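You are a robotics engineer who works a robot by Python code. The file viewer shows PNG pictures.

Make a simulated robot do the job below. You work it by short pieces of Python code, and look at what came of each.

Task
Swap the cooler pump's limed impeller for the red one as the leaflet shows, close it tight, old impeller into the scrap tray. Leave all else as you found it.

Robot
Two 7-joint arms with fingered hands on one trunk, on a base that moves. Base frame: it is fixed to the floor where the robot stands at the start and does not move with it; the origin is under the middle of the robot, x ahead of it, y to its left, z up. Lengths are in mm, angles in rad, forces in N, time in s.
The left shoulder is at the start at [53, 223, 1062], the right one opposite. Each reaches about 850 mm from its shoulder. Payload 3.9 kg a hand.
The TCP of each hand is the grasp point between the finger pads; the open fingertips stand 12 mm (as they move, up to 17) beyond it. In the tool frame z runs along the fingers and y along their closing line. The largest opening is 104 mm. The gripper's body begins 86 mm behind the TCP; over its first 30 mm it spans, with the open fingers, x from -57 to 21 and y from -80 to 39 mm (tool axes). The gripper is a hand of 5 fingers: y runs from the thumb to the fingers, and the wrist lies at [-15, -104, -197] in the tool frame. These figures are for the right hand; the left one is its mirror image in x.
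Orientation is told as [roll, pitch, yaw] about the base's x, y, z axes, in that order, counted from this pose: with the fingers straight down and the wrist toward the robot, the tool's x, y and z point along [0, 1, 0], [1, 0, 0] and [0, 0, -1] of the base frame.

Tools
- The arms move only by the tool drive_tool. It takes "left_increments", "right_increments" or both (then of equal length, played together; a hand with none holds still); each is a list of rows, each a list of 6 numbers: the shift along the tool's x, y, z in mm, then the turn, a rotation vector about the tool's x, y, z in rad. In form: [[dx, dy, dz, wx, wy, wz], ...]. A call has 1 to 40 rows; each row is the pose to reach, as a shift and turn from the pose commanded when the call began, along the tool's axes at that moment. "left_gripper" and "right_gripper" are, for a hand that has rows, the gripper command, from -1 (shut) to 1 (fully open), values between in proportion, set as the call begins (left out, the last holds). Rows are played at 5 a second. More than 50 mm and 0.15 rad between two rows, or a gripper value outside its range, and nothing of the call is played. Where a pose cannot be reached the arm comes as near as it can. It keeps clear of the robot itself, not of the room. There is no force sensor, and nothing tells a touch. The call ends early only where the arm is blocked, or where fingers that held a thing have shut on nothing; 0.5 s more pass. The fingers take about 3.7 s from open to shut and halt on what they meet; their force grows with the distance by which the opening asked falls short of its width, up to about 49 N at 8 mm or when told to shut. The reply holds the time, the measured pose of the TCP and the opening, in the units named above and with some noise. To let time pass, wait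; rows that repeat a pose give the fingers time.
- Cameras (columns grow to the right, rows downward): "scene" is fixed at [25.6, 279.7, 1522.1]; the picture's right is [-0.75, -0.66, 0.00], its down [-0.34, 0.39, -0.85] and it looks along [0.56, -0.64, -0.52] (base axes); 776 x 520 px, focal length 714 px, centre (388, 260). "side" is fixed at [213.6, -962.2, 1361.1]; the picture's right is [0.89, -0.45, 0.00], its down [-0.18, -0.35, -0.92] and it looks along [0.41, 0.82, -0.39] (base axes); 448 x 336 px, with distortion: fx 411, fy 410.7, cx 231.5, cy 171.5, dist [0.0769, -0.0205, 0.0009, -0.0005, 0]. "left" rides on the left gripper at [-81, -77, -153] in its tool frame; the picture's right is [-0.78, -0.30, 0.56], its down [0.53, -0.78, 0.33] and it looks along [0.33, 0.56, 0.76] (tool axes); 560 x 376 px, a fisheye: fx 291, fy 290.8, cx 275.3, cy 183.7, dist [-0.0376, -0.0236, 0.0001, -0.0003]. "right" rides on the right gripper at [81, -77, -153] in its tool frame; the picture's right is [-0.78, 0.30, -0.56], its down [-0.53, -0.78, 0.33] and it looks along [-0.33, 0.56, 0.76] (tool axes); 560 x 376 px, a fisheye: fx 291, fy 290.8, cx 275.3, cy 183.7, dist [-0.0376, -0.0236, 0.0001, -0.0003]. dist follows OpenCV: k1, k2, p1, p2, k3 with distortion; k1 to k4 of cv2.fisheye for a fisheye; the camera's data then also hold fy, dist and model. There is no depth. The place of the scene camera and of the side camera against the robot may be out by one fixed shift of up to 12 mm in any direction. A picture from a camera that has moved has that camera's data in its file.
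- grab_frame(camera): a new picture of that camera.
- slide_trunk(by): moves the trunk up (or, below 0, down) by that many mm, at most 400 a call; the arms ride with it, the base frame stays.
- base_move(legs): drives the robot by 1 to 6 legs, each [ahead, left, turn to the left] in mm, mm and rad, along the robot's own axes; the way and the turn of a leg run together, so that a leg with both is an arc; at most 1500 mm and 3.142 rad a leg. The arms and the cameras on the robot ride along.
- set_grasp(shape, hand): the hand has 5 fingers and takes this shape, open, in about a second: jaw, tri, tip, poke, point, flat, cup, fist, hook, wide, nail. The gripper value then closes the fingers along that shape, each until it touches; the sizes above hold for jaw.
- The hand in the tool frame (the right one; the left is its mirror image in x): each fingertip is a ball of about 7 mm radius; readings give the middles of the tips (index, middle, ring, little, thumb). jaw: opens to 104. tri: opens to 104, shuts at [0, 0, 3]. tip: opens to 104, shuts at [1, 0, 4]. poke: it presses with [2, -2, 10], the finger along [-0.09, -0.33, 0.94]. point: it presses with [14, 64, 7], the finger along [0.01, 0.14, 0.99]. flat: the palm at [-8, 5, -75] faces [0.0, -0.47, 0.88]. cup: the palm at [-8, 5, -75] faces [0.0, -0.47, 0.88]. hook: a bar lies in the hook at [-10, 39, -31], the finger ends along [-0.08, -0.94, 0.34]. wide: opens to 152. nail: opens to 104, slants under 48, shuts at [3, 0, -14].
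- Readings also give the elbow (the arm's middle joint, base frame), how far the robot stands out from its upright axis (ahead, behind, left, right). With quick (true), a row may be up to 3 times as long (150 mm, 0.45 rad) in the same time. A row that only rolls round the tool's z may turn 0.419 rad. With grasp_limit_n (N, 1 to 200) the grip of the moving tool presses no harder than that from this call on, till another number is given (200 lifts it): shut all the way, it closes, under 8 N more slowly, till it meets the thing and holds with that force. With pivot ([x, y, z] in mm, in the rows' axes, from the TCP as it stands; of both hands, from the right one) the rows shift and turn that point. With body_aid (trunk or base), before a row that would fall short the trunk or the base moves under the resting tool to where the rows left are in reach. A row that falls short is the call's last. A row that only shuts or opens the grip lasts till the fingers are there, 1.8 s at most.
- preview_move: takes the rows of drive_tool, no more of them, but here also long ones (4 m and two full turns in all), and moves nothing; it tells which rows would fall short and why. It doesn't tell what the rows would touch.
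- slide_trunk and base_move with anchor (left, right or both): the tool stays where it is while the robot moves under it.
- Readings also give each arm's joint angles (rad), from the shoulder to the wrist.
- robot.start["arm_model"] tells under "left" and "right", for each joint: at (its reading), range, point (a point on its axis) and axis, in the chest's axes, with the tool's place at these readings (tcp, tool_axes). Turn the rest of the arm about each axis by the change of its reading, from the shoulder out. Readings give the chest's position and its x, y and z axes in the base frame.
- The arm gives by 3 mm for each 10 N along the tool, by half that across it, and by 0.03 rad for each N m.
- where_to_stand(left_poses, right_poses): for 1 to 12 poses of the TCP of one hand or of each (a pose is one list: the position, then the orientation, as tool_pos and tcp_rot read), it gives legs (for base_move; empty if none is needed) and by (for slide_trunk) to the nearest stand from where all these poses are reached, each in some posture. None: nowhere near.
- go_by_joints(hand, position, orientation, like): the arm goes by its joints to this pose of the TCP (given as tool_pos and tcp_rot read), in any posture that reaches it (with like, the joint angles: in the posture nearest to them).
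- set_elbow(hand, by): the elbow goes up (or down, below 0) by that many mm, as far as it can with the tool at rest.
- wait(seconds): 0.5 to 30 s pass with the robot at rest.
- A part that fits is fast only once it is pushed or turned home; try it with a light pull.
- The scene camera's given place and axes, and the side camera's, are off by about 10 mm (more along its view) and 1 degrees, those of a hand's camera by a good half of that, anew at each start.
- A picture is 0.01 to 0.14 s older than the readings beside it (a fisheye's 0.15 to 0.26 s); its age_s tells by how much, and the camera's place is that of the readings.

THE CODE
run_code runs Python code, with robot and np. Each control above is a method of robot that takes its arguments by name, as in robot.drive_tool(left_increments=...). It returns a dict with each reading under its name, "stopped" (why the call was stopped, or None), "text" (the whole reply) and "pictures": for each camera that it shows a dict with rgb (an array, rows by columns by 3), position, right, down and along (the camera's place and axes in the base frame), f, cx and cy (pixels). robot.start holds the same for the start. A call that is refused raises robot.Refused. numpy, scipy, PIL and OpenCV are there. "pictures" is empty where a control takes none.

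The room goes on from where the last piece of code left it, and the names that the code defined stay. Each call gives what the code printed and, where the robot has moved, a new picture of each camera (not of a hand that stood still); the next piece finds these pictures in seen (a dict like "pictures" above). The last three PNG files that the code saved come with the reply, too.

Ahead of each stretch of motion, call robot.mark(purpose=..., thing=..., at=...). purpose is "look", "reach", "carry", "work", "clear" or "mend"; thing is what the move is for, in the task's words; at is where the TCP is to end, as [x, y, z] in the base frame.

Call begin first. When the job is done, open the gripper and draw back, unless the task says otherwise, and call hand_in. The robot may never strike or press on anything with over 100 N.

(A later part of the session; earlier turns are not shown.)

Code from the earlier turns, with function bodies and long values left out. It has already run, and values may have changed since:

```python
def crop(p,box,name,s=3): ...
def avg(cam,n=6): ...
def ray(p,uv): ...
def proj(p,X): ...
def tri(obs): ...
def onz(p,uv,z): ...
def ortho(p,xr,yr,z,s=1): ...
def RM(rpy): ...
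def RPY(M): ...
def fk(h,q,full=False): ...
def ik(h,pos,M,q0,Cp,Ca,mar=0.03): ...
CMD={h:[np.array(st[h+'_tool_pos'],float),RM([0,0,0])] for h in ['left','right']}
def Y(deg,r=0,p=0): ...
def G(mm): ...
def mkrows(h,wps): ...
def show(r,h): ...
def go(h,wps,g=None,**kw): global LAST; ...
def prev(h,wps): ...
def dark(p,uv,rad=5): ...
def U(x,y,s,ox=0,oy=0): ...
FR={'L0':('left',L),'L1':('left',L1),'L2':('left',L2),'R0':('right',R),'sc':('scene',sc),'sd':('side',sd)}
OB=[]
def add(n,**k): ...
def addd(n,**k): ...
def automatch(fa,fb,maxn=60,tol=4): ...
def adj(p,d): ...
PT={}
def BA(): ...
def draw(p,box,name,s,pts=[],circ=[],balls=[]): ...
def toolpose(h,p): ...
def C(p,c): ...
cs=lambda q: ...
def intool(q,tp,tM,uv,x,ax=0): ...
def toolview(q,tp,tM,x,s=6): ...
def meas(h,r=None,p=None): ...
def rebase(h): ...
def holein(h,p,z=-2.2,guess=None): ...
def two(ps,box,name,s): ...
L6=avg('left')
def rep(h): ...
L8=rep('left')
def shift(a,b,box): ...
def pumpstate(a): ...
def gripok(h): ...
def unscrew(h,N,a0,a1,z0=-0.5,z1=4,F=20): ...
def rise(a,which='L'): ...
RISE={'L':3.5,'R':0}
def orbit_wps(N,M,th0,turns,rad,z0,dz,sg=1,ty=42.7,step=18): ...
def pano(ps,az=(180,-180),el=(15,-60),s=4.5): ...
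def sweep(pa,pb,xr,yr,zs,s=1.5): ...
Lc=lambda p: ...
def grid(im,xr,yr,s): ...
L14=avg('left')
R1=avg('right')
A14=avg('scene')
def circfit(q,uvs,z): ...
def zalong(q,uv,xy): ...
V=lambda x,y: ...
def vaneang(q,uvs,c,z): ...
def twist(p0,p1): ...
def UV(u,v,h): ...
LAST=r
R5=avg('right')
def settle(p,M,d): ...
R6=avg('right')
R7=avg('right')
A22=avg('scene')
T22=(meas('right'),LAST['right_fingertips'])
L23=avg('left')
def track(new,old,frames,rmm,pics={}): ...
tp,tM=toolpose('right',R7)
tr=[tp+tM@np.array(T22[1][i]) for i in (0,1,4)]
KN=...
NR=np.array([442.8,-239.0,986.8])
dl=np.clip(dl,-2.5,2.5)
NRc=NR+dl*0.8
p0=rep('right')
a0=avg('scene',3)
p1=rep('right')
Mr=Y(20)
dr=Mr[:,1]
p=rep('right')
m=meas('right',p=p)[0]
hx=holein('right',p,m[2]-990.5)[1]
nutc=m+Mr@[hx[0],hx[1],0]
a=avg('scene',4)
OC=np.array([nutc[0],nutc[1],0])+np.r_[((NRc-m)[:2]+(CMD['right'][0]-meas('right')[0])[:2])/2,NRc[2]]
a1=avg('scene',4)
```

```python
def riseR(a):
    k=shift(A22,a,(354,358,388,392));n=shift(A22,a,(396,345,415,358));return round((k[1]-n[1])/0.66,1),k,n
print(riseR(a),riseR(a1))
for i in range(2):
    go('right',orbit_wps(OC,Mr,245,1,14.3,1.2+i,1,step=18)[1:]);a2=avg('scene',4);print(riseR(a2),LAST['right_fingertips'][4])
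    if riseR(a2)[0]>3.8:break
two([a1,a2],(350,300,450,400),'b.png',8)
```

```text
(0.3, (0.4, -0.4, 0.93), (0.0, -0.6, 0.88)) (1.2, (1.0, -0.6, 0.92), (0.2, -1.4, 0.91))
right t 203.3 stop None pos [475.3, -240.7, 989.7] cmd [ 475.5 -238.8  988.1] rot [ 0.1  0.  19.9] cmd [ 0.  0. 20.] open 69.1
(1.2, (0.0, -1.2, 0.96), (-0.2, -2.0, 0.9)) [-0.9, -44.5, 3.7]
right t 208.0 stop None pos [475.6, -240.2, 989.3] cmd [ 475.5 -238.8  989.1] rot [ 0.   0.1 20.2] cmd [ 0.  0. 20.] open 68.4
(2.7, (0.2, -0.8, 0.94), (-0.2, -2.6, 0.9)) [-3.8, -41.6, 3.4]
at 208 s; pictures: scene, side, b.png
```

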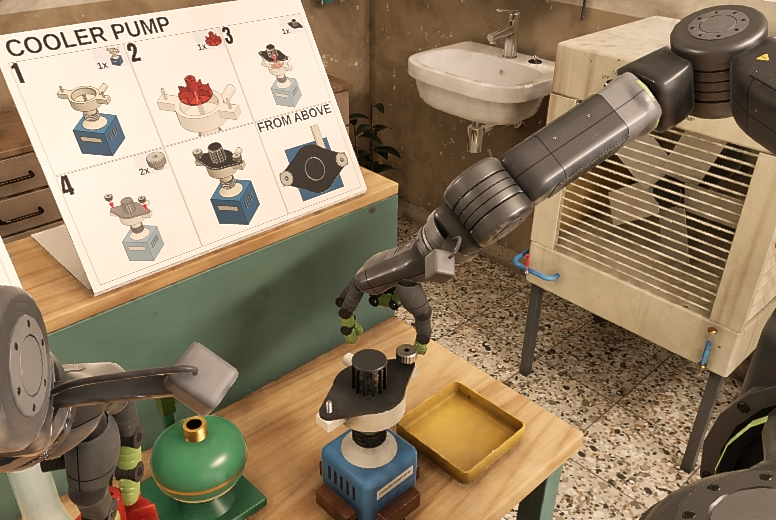

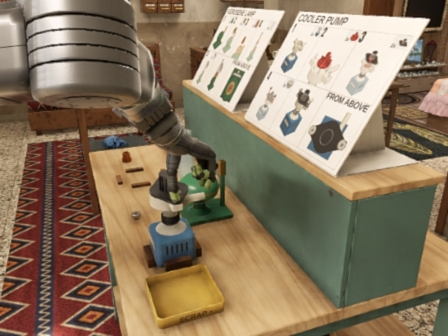

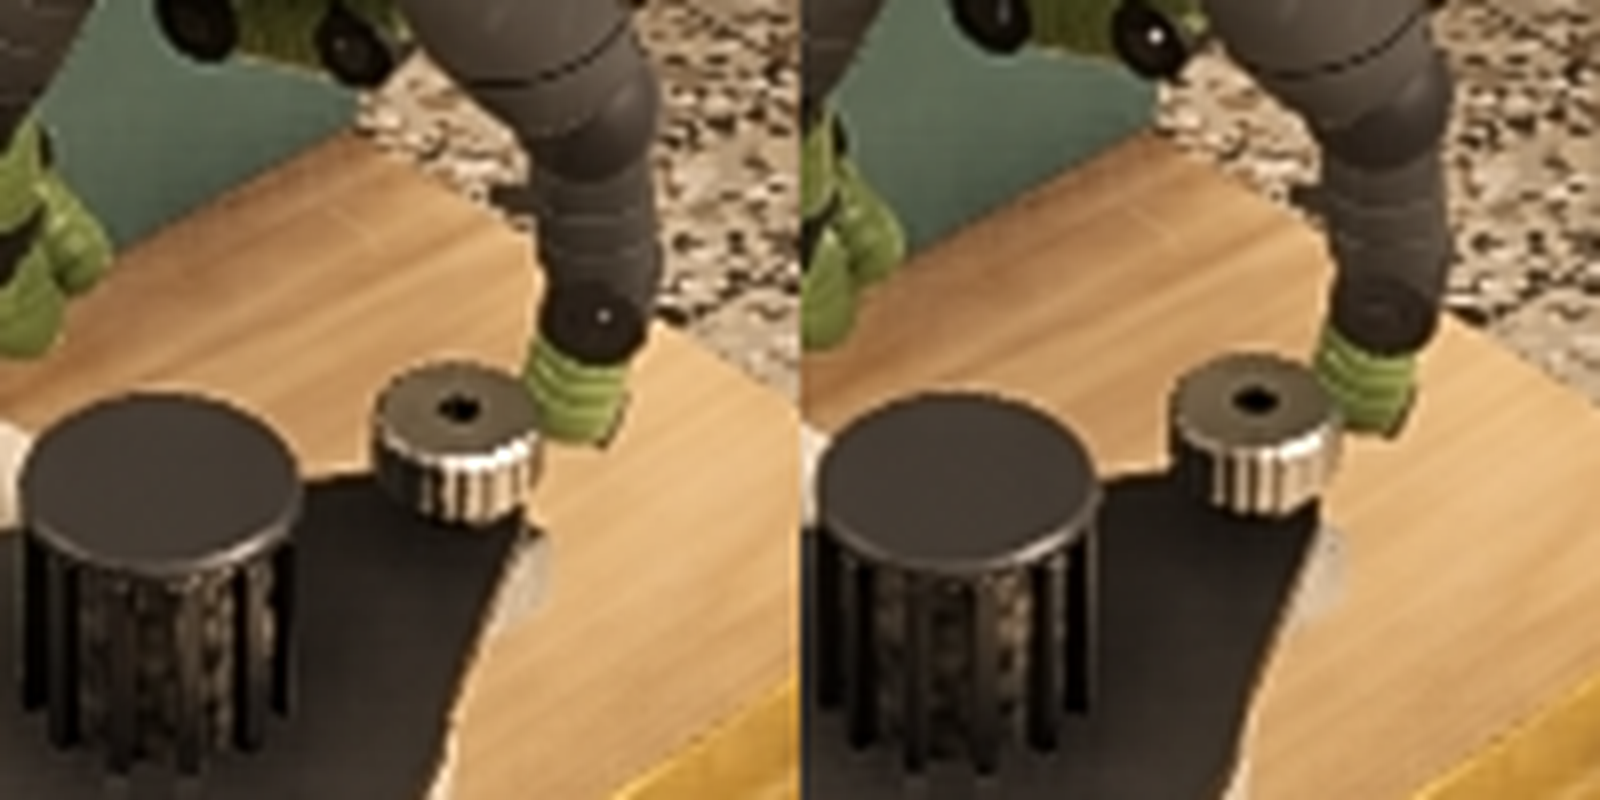

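```python
for i in range(2):
    go('right',orbit_wps(OC,Mr,245,1,14.3,3.0+0.7*i,0.7,step=18)[1:]);a3=avg('scene',4);print(riseR(a3),LAST['right_fingertips'][4])
    if riseR(a3)[0]>4.0:break
p=avg('right',3)
two([a2,a3],(350,300,450,400),'b.png',8);crop(p,(180,200,340,340),'a.png',6)
```

```text
right t 212.6 stop None pos [473.7, -239.2, 989.2] cmd [ 475.5 -238.8  989.6] rot [-0.1  0.1 19.9] cmd [ 0.  0. 20.] open 69.7
(3.0, (0.2, -1.4, 0.93), (-0.8, -3.4, 0.89)) [-1.2, -44.3, 2.7]
right t 217.4 stop None pos [475.6, -240.1, 992.7] cmd [ 475.5 -238.8  990.3] rot [ 0.1  0.1 20.1] cmd [ 0.  0. 20.] open 67.6
(4.5, (1.4, -0.2, 0.9), (0.4, -3.2, 0.88)) [-4.9, -42.0, 3.0]
at 217 s; pictures: scene, side, b.png, a.png
```

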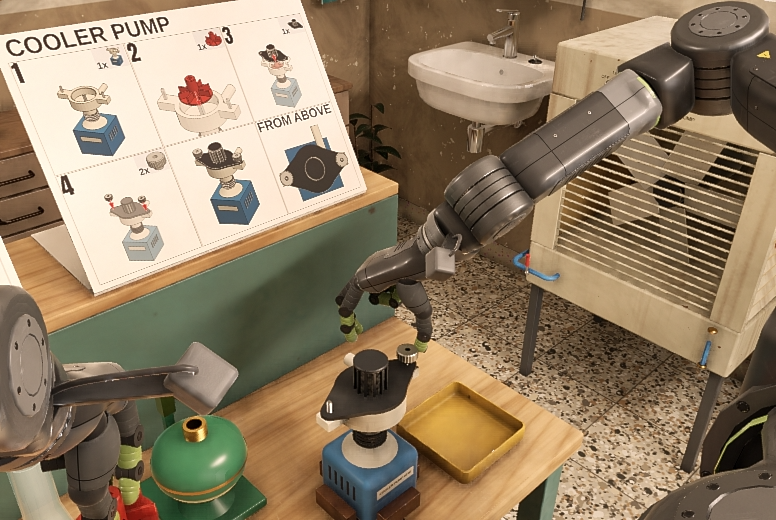

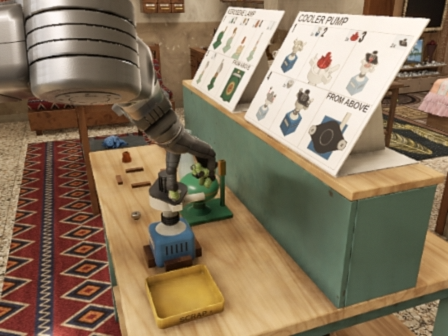

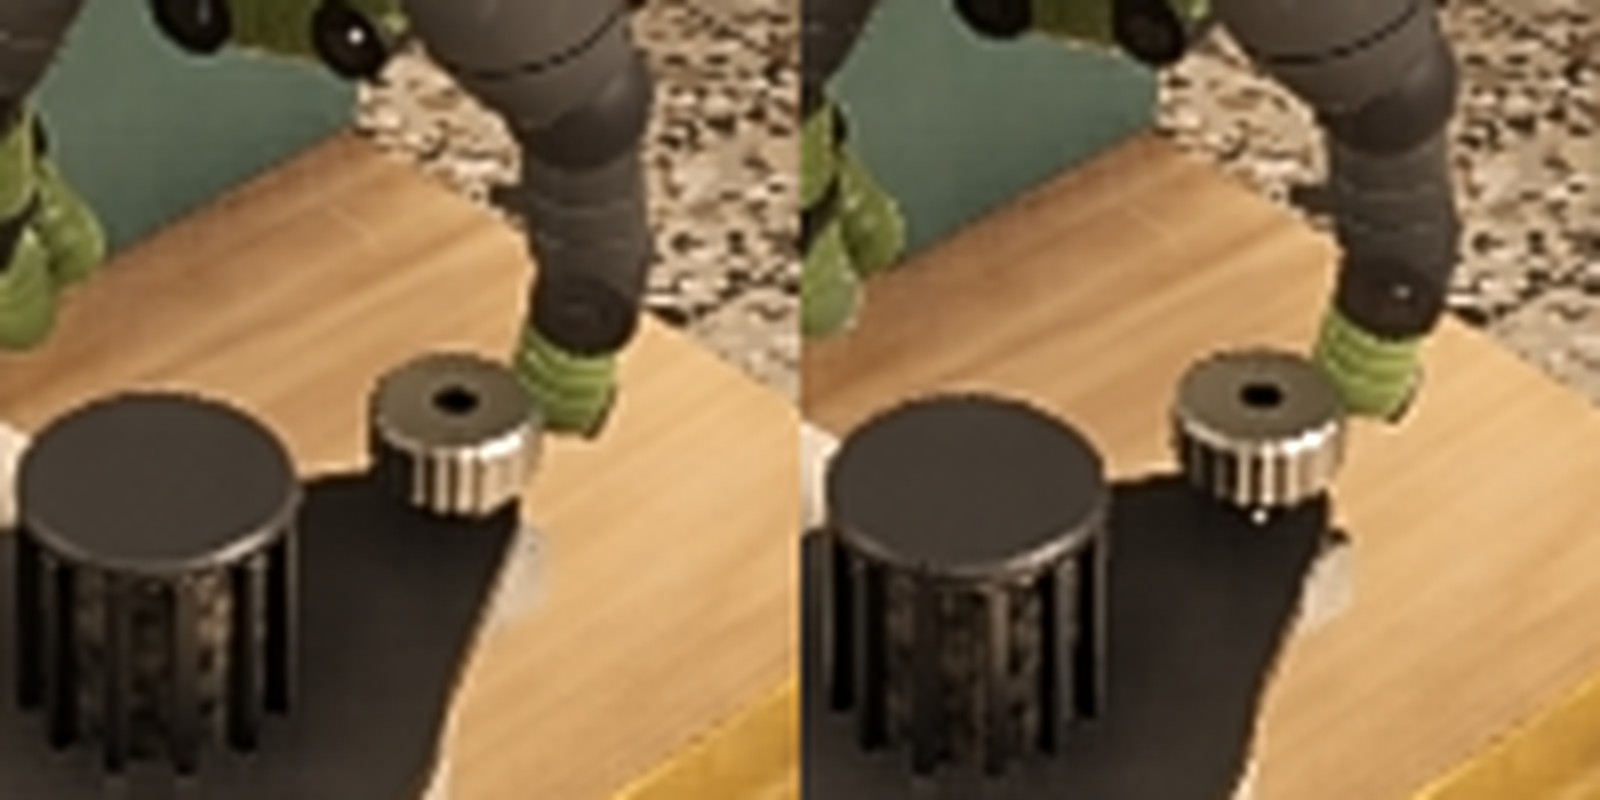

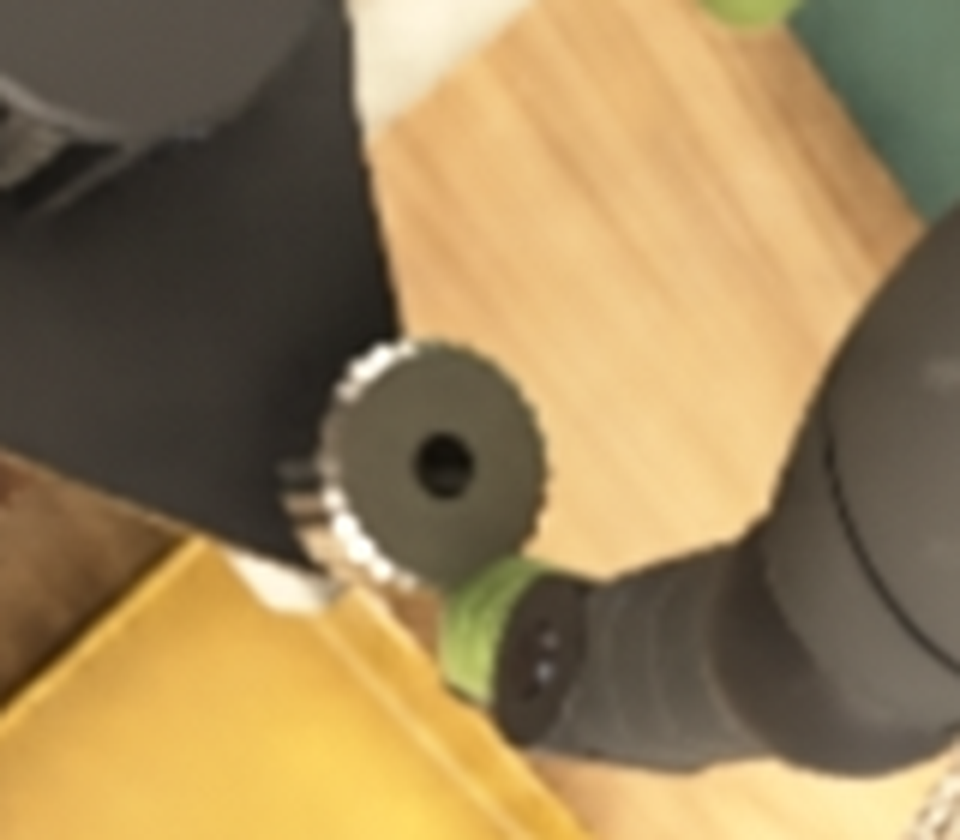

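```python
def u2(deg): return np.array([np.cos(np.radians(deg)),np.sin(np.radians(deg)),0])
NR2=OC+[0.3,-0.3,0]
go('right',[(CMD['right'][0]+u2(225)*9,None,9),(NR2+[0,0,3.8],Y(10),13)])
go('right',[(NR2+[0,0,3.8],Y(-54),35,0.17)],g=G(34));p=rep('right');m=meas('right',p=p)[0];hx=holein('right',p,m[2]-994.5)[1];print(hx)
if np.hypot(hx[0],hx[1])>1.5:
    dl=Y(-54)@[hx[0],hx[1],0]*0.8;NR2=NR2+dl;go('right',[(NR2+[0,0,3.8],None,1)])
go('right',[(CMD['right'][0],None)],g=G(14),grasp_limit_n=15);p0=rep('right');ZG=meas('right')[0][2]
go('right',[(NR2+[0,0,4.5],Y(0),35,0.25),(NR2+[0,0,8.5],Y(40),35,0.2)]);p1=rep('right');a4=avg('scene',3);pumpstate(a4);print('lag',CMD['right'][0][2]-meas('right')[0][2])
two([a3,a4],(350,300,450,400),'b.png',8);two([p0,p1],(200,160,360,320),'a.png',5)
```

```text
right t 218.7 stop None pos [441.4, -240.5, 992.2] cmd [ 441.7 -240.8  989.7] rot [ 0.3 -0.1 10. ] cmd [ 0.  0. 10.] open 69.1
right t 220.5 stop None pos [442.4, -240.1, 990.9] cmd [ 441.7 -240.8  989.7] rot [ -0.1   0.2 -54.2] cmd [  0.   0. -54.] open 33.4
   tips [[8.5, 23.0, 4.1], [-9.2, 23.6, 3.8], [0.7, -25.1, 2.6]] [ 443.  -240.4  991. ] (array([282.1, 237.6]), array([ 0.7,  0.3, -2.2]))
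[ 1.4 -0.4 -3.5]
right t 221.9 stop None pos [442.2, -240.4, 990.7] cmd [ 441.7 -240.8  989.7] rot [  0.    0.1 -54. ] cmd [  0.   0. -54.] open 17.7
   tips [[8.5, 16.2, 3.8], [-9.3, 16.4, 3.8], [-0.4, -16.4, 2.4]] [ 442.2 -240.9  990.7] (array([282.6, 236.4]), array([ 0.7,  1.1, -2.2]))
right t 224.0 stop None pos [443.2, -239.8, 992.8] cmd [ 441.7 -240.8  994.4] rot [-0.1  0.2 40. ] cmd [ 0.  0. 40.] open 18.2
   tips [[8.5, 16.2, 3.8], [-9.3, 16.4, 3.8], [1.1, -15.2, 1.5]] [ 443.6 -239.6  993.1] (array([281.3, 236.6]), array([ 1.5,  0.6, -2.2]))
   pump: lugL (-1.6, 1.6, 0.83) lugR (-0.2, -2.6, 0.91) label (0.2, -0.2, 0.94)
lag 1.3865357746012705
at 224 s; pictures: scene, right, side, b.png, a.png
```

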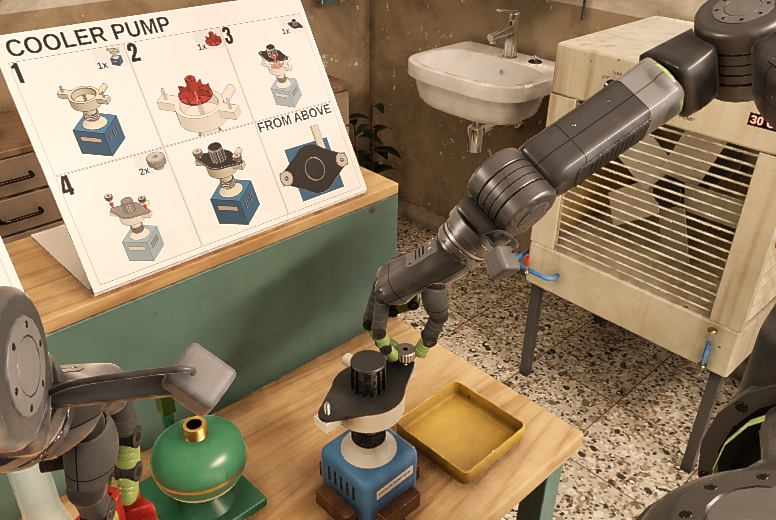

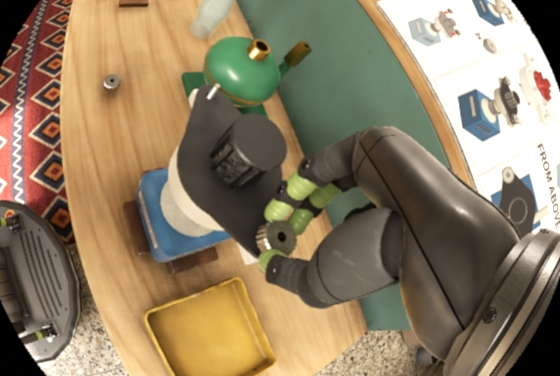

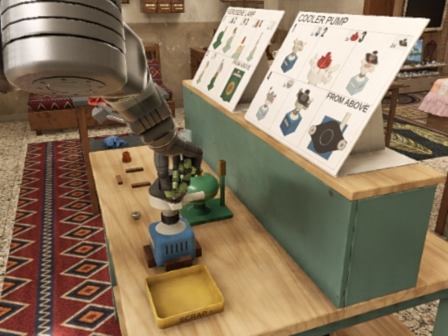

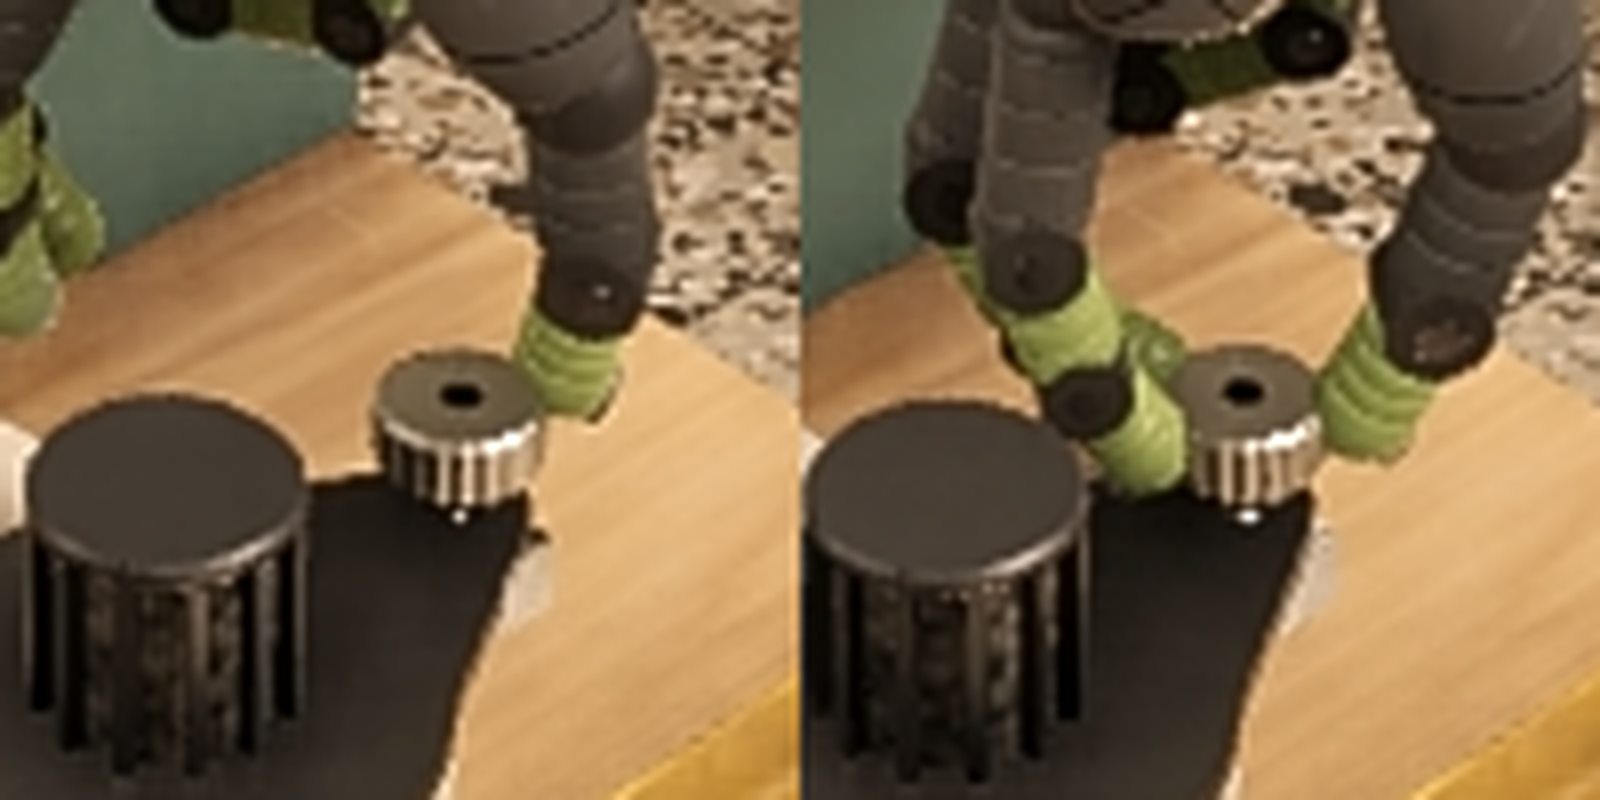

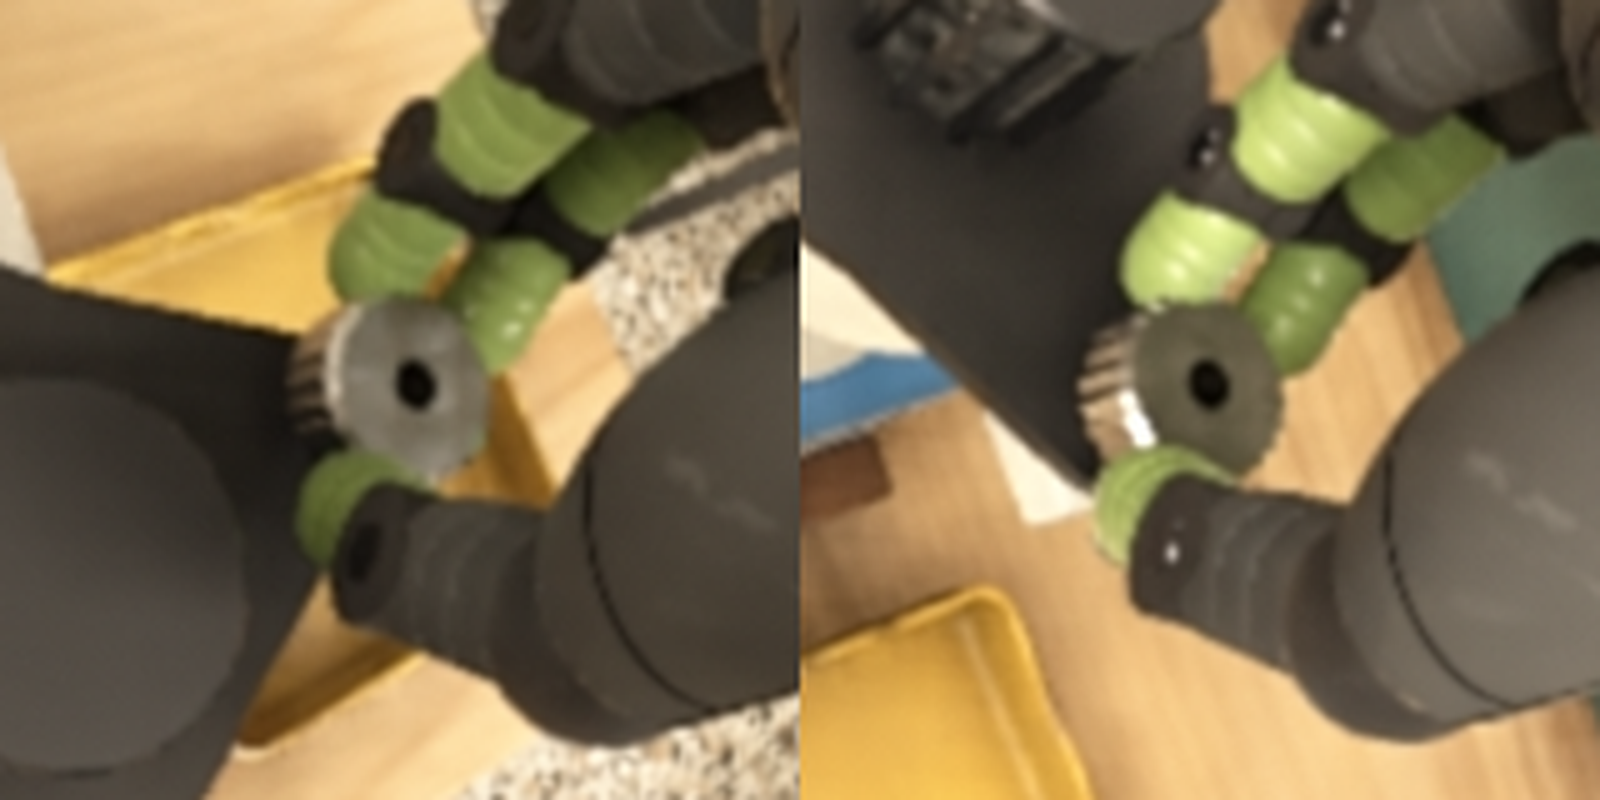

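```python
for i in range(4):
    go('right',[(NR2+[0,0,5],None)],g=G(34));go('right',[(NR2+[0,0,5],None)])
    if LAST['right_opening']<28: go('right',[(NR2+[0,0,5],None)]*2)
    go('right',[(NR2+[0,0,4],Y(-54),35,0.33)])
    go('right',[(CMD['right'][0],None)],g=G(14),grasp_limit_n=15);p0=rep('right');ZG=meas('right')[0][2]
    go('right',[(NR2+[0,0,4.5],Y(0),35,0.3),(NR2+[0,0,8.5],Y(40),35,0.2)]);p1=rep('right');a4=avg('scene',3);pumpstate(a4);up=meas('right')[0][2]-ZG;print('up',up,riseR(a4))
    if riseR(a4)[0]>7 or not gripok('right'):break
two([a3,a4],(350,300,450,400),'b.png',8);two([p0,p1],(200,160,360,320),'a.png',5)
```

```text
right t 225.5 stop None pos [442.7, -240.3, 991.9] cmd [ 441.7 -240.8  990.9] rot [-0.1  0.1 39.8] cmd [ 0.  0. 40.] open 34.9
right t 226.7 stop None pos [442.7, -239.8, 992.4] cmd [ 441.7 -240.8  990.9] rot [-0.1  0.1 39.8] cmd [ 0.  0. 40.] open 34.9
right t 228.9 stop None pos [443.8, -238.2, 989.8] cmd [ 441.7 -240.8  989.9] rot [  0.    0.  -53.8] cmd [  0.   0. -54.] open 34.9
right t 230.3 stop None pos [443.7, -238.3, 989.3] cmd [ 441.7 -240.8  989.9] rot [  0.    0.  -53.8] cmd [  0.   0. -54.] open 17.7
   tips [[9.8, 17.4, 3.8], [-9.0, 17.5, 4.2], [-0.1, -15.2, 2.9]] [ 443.4 -238.8  990. ] (array([284.3, 234.9]), array([-0.1,  2.7, -2.2]))
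right t 232.5 stop None pos [443.7, -241.3, 995.5] cmd [ 441.7 -240.8  994.4] rot [ 0.1 -0.5 40.3] cmd [ 0.  0. 40.] open 16.9
   tips [[9.4, 16.1, 4.0], [-9.5, 17.0, 4.2], [-0.1, -15.2, 2.9]] [ 443.3 -241.2  995.2] (array([284. , 236.5]), array([-0.3,  1.7, -2.2]))
   pump: lugL (0.0, 0.4, 0.81) lugR (1.2, -2.2, 0.84) label (0.2, 0.0, 0.95)
up 5.190796479632013 (10.3, (0.8, 0.0, 0.92), (-0.6, -6.8, 0.73))
at 233 s; pictures: scene, side, b.png, a.png
```

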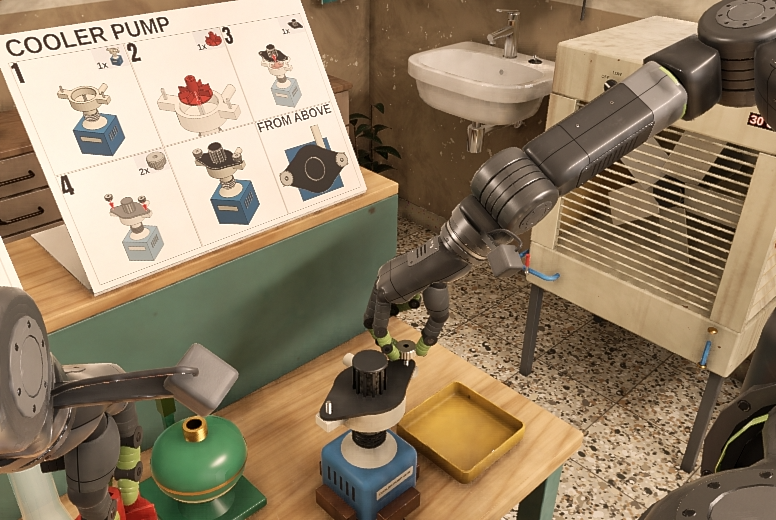

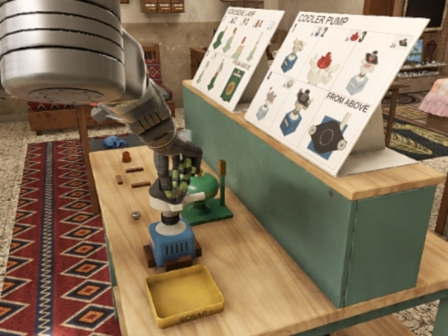

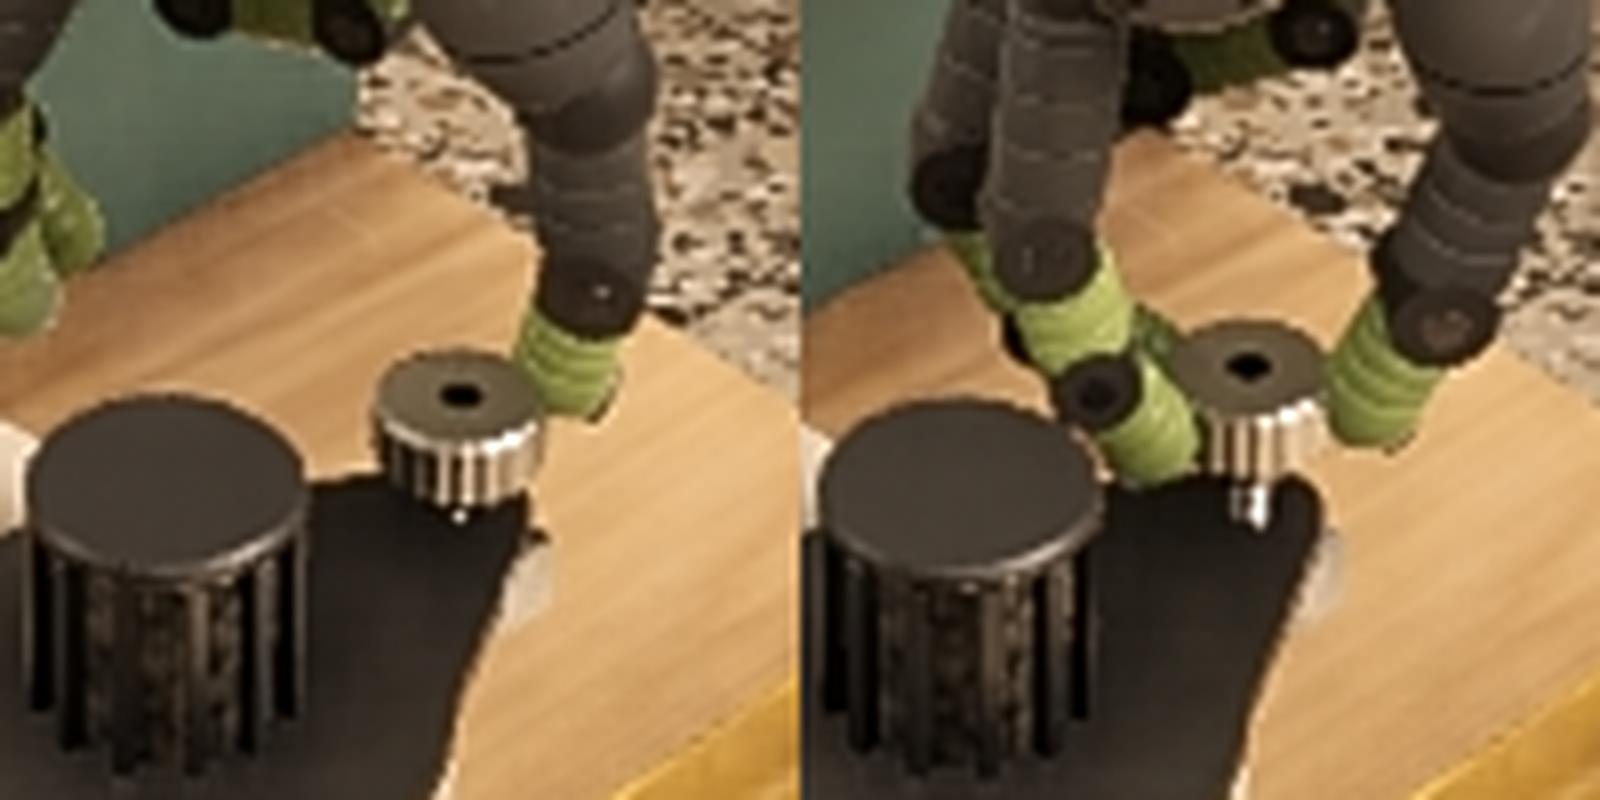

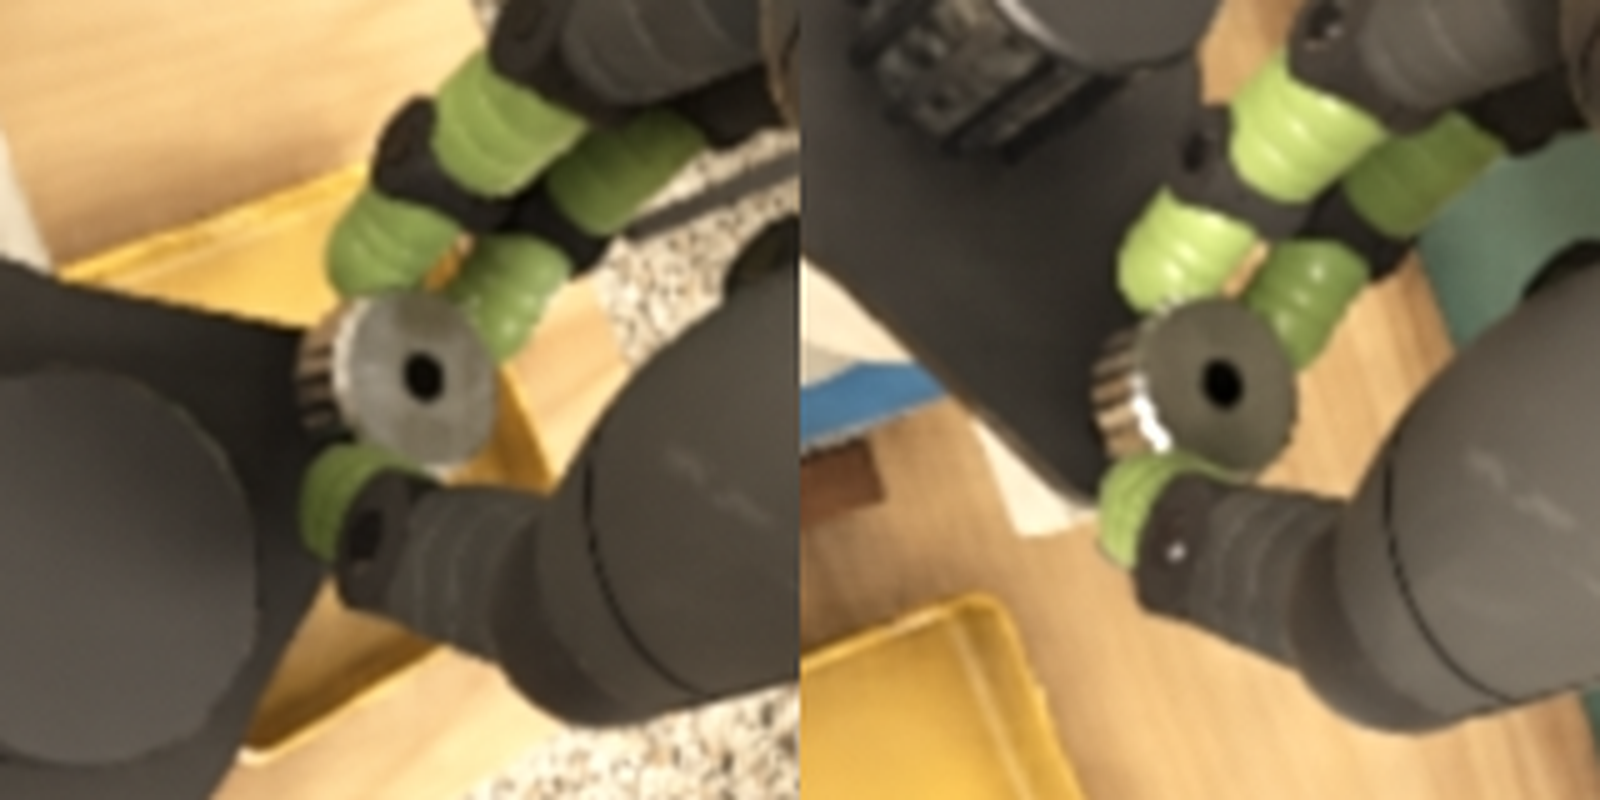

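```python
robot.mark(purpose='carry',thing='right thumb nut to the bench',at=[535,-305,814])
rebase('right');c=CMD['right'][0]
w=[(c+[0,0,14],Y(40),5),(c+[4,-8,26],None,12),([530,-310,1000],Y(55),35),([535,-305,850],None,42),([535,-305,822],None,14),([535,-305,820],None,1)]
prev('right',w);go('right',w);p=rep('right');off=CMD['right'][0]-meas('right')[0];A23=avg('scene')
go('right',[([535,-305,812.5+off[2]],None,2.5)]);p=rep('right');print('lag',meas('right')[0][2]-812.5)
crop(A23,(300,300,460,450),'b.png',7);crop(p,(200,160,360,320),'a.png',5)
```

```text
every row is in reach
right fingertips at the last pose, as now bent (base frame): [[534.0, -287.0, 816.0], [550.0, -296.0, 816.0], [551.0, -322.0, 885.0], [560.0, -331.0, 890.0], [524.0, -317.0, 817.0]]
right t 236.8 stop None pos [531.5, -306.6, 821.1] cmd [ 535. -305.  820.] rot [ 0.2  0.1 54.8] cmd [ 0.  0. 55.] open 16.9
   tips [[9.1, 16.8, 4.0], [-9.0, 17.9, 4.1], [-0.1, -15.2, 2.9]] [ 531.8 -305.9  820.7] (array([284.4, 235.2]), array([-0.2,  2.6, -2.2]))
right t 238.0 stop None pos [534.4, -306.8, 815.6] cmd [ 535.  -305.   811.8] rot [ 0.2  0.1 54.7] cmd [ 0.  0. 55.] open 16.9
   tips [[8.3, 16.3, 4.1], [-9.1, 16.1, 3.8], [-0.1, -15.2, 2.9]] [ 533.5 -306.3  814.7] (array([284.7, 235.6]), array([-0.6,  2.4, -2.2]))
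lag 2.1619498023567303
at 238 s; pictures: scene, right, side, b.png, a.png
```

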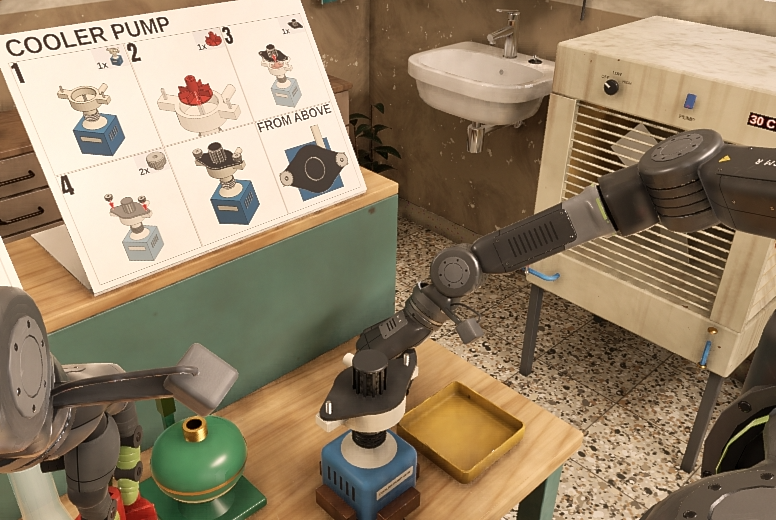

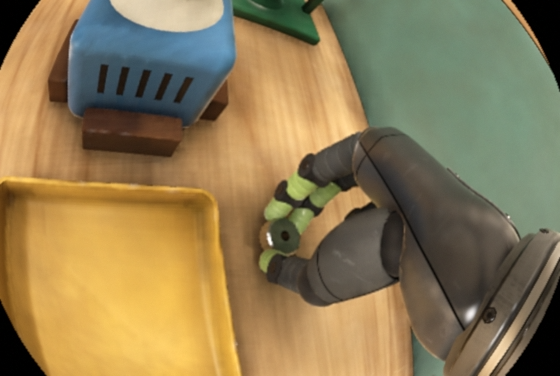

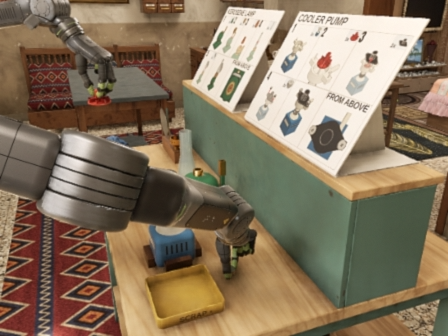

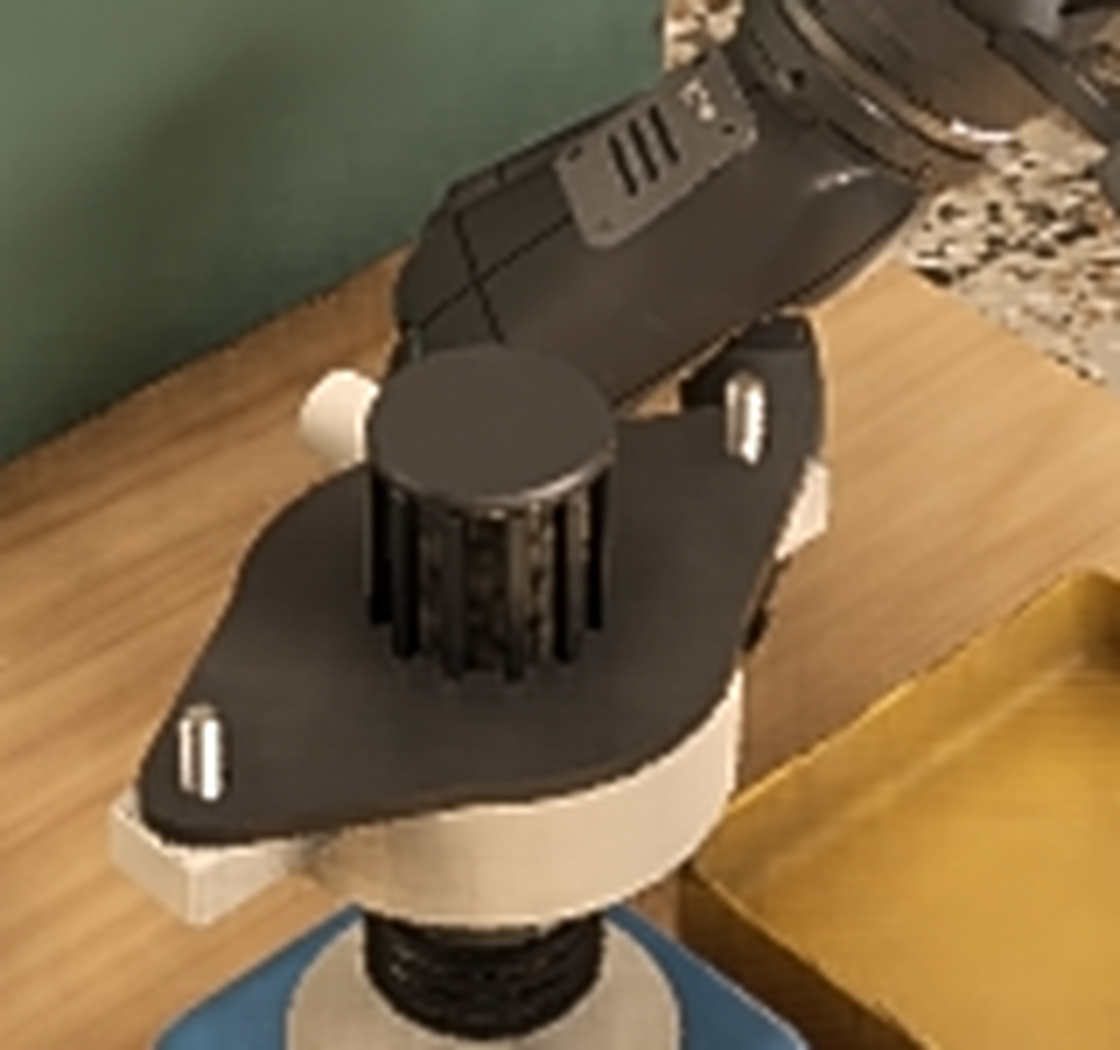

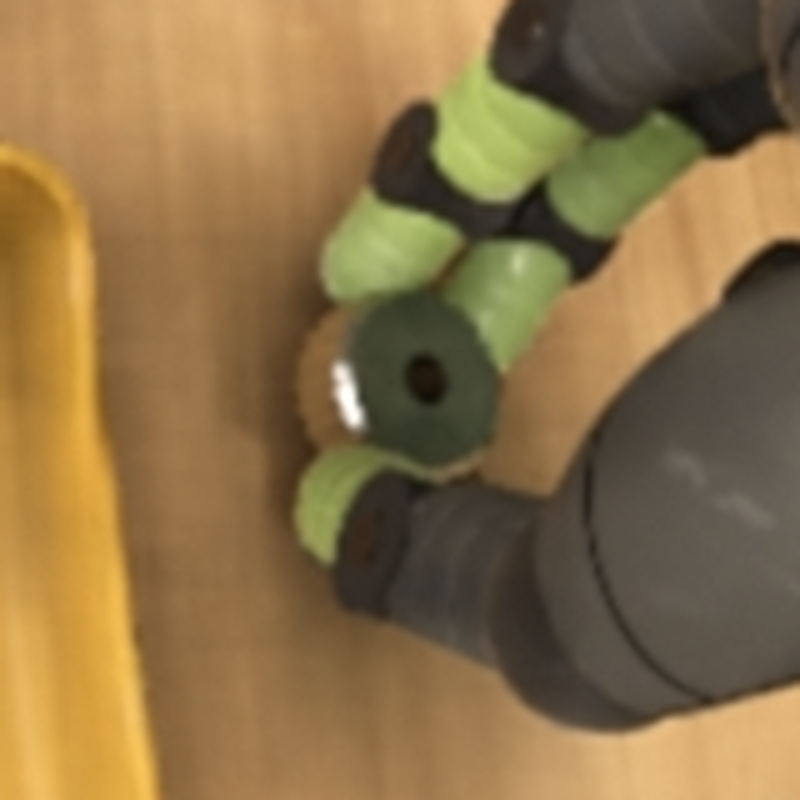

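```python
robot.mark(purpose='clear',thing='right thumb nut',at=[533,-306,900])
go('right',[([535,-305,813.8],None,2.5)],g=G(40));
if LAST['right_opening']<30: go('right',[([535,-305,813.8],None)]*2)
p=rep('right');NUTR_TAB=meas('right')[0];R8=p
robot.mark(purpose='reach',thing='pump cover',at=[448,-180,1000])
KB=np.array([448.3,-180.3,1000.5])
go('right',[([535,-305,850],None,18),([520,-300,1010],None,45),([480,-240,1045],None,40)]+settle(KB+[0,0,38],Y(55),[-1,2,-0.5]),g=G(62))
R9=avg('right');A24=avg('scene');print(meas('right')[0]);pumpstate(A24)
crop(R9,(140,110,380,370),'a.png',4.5);crop(A24,(300,260,460,450),'b.png',6);crop(R8,(200,160,360,320),'c.png',4)
```

```text
right t 238.8 stop None pos [531.6, -305.2, 814.6] cmd [ 535.  -305.   813.8] rot [ 0.2  0.1 54.8] cmd [ 0.  0. 55.] open 20.9
right t 239.7 stop None pos [531.6, -305.4, 814.6] cmd [ 535.  -305.   813.8] rot [ 0.2  0.1 54.8] cmd [ 0.  0. 55.] open 39.1
   tips [[9.4, 27.5, 4.3], [-8.7, 27.8, 4.3], [-0.1, -28.4, 3.1]] [ 530.5 -305.3  814.2] (array([286.6, 235.6]), array([-1.9,  3.1, -2.2]))
right t 243.7 stop None pos [447.7, -179.4, 1039.7] cmd [ 448.3 -180.3 1038.5] rot [ 0.3  0.1 54.7] cmd [ 0.  0. 55.] open 60.0
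[ 447.94224551 -179.72763692 1039.24937078]
   pump: lugL (0.0, 0.4, 0.82) lugR (-2.0, 6.2, 0.83) label (0.2, 0.0, 0.95)
at 244 s; pictures: scene, right, side, a.png, b.png, c.png
```

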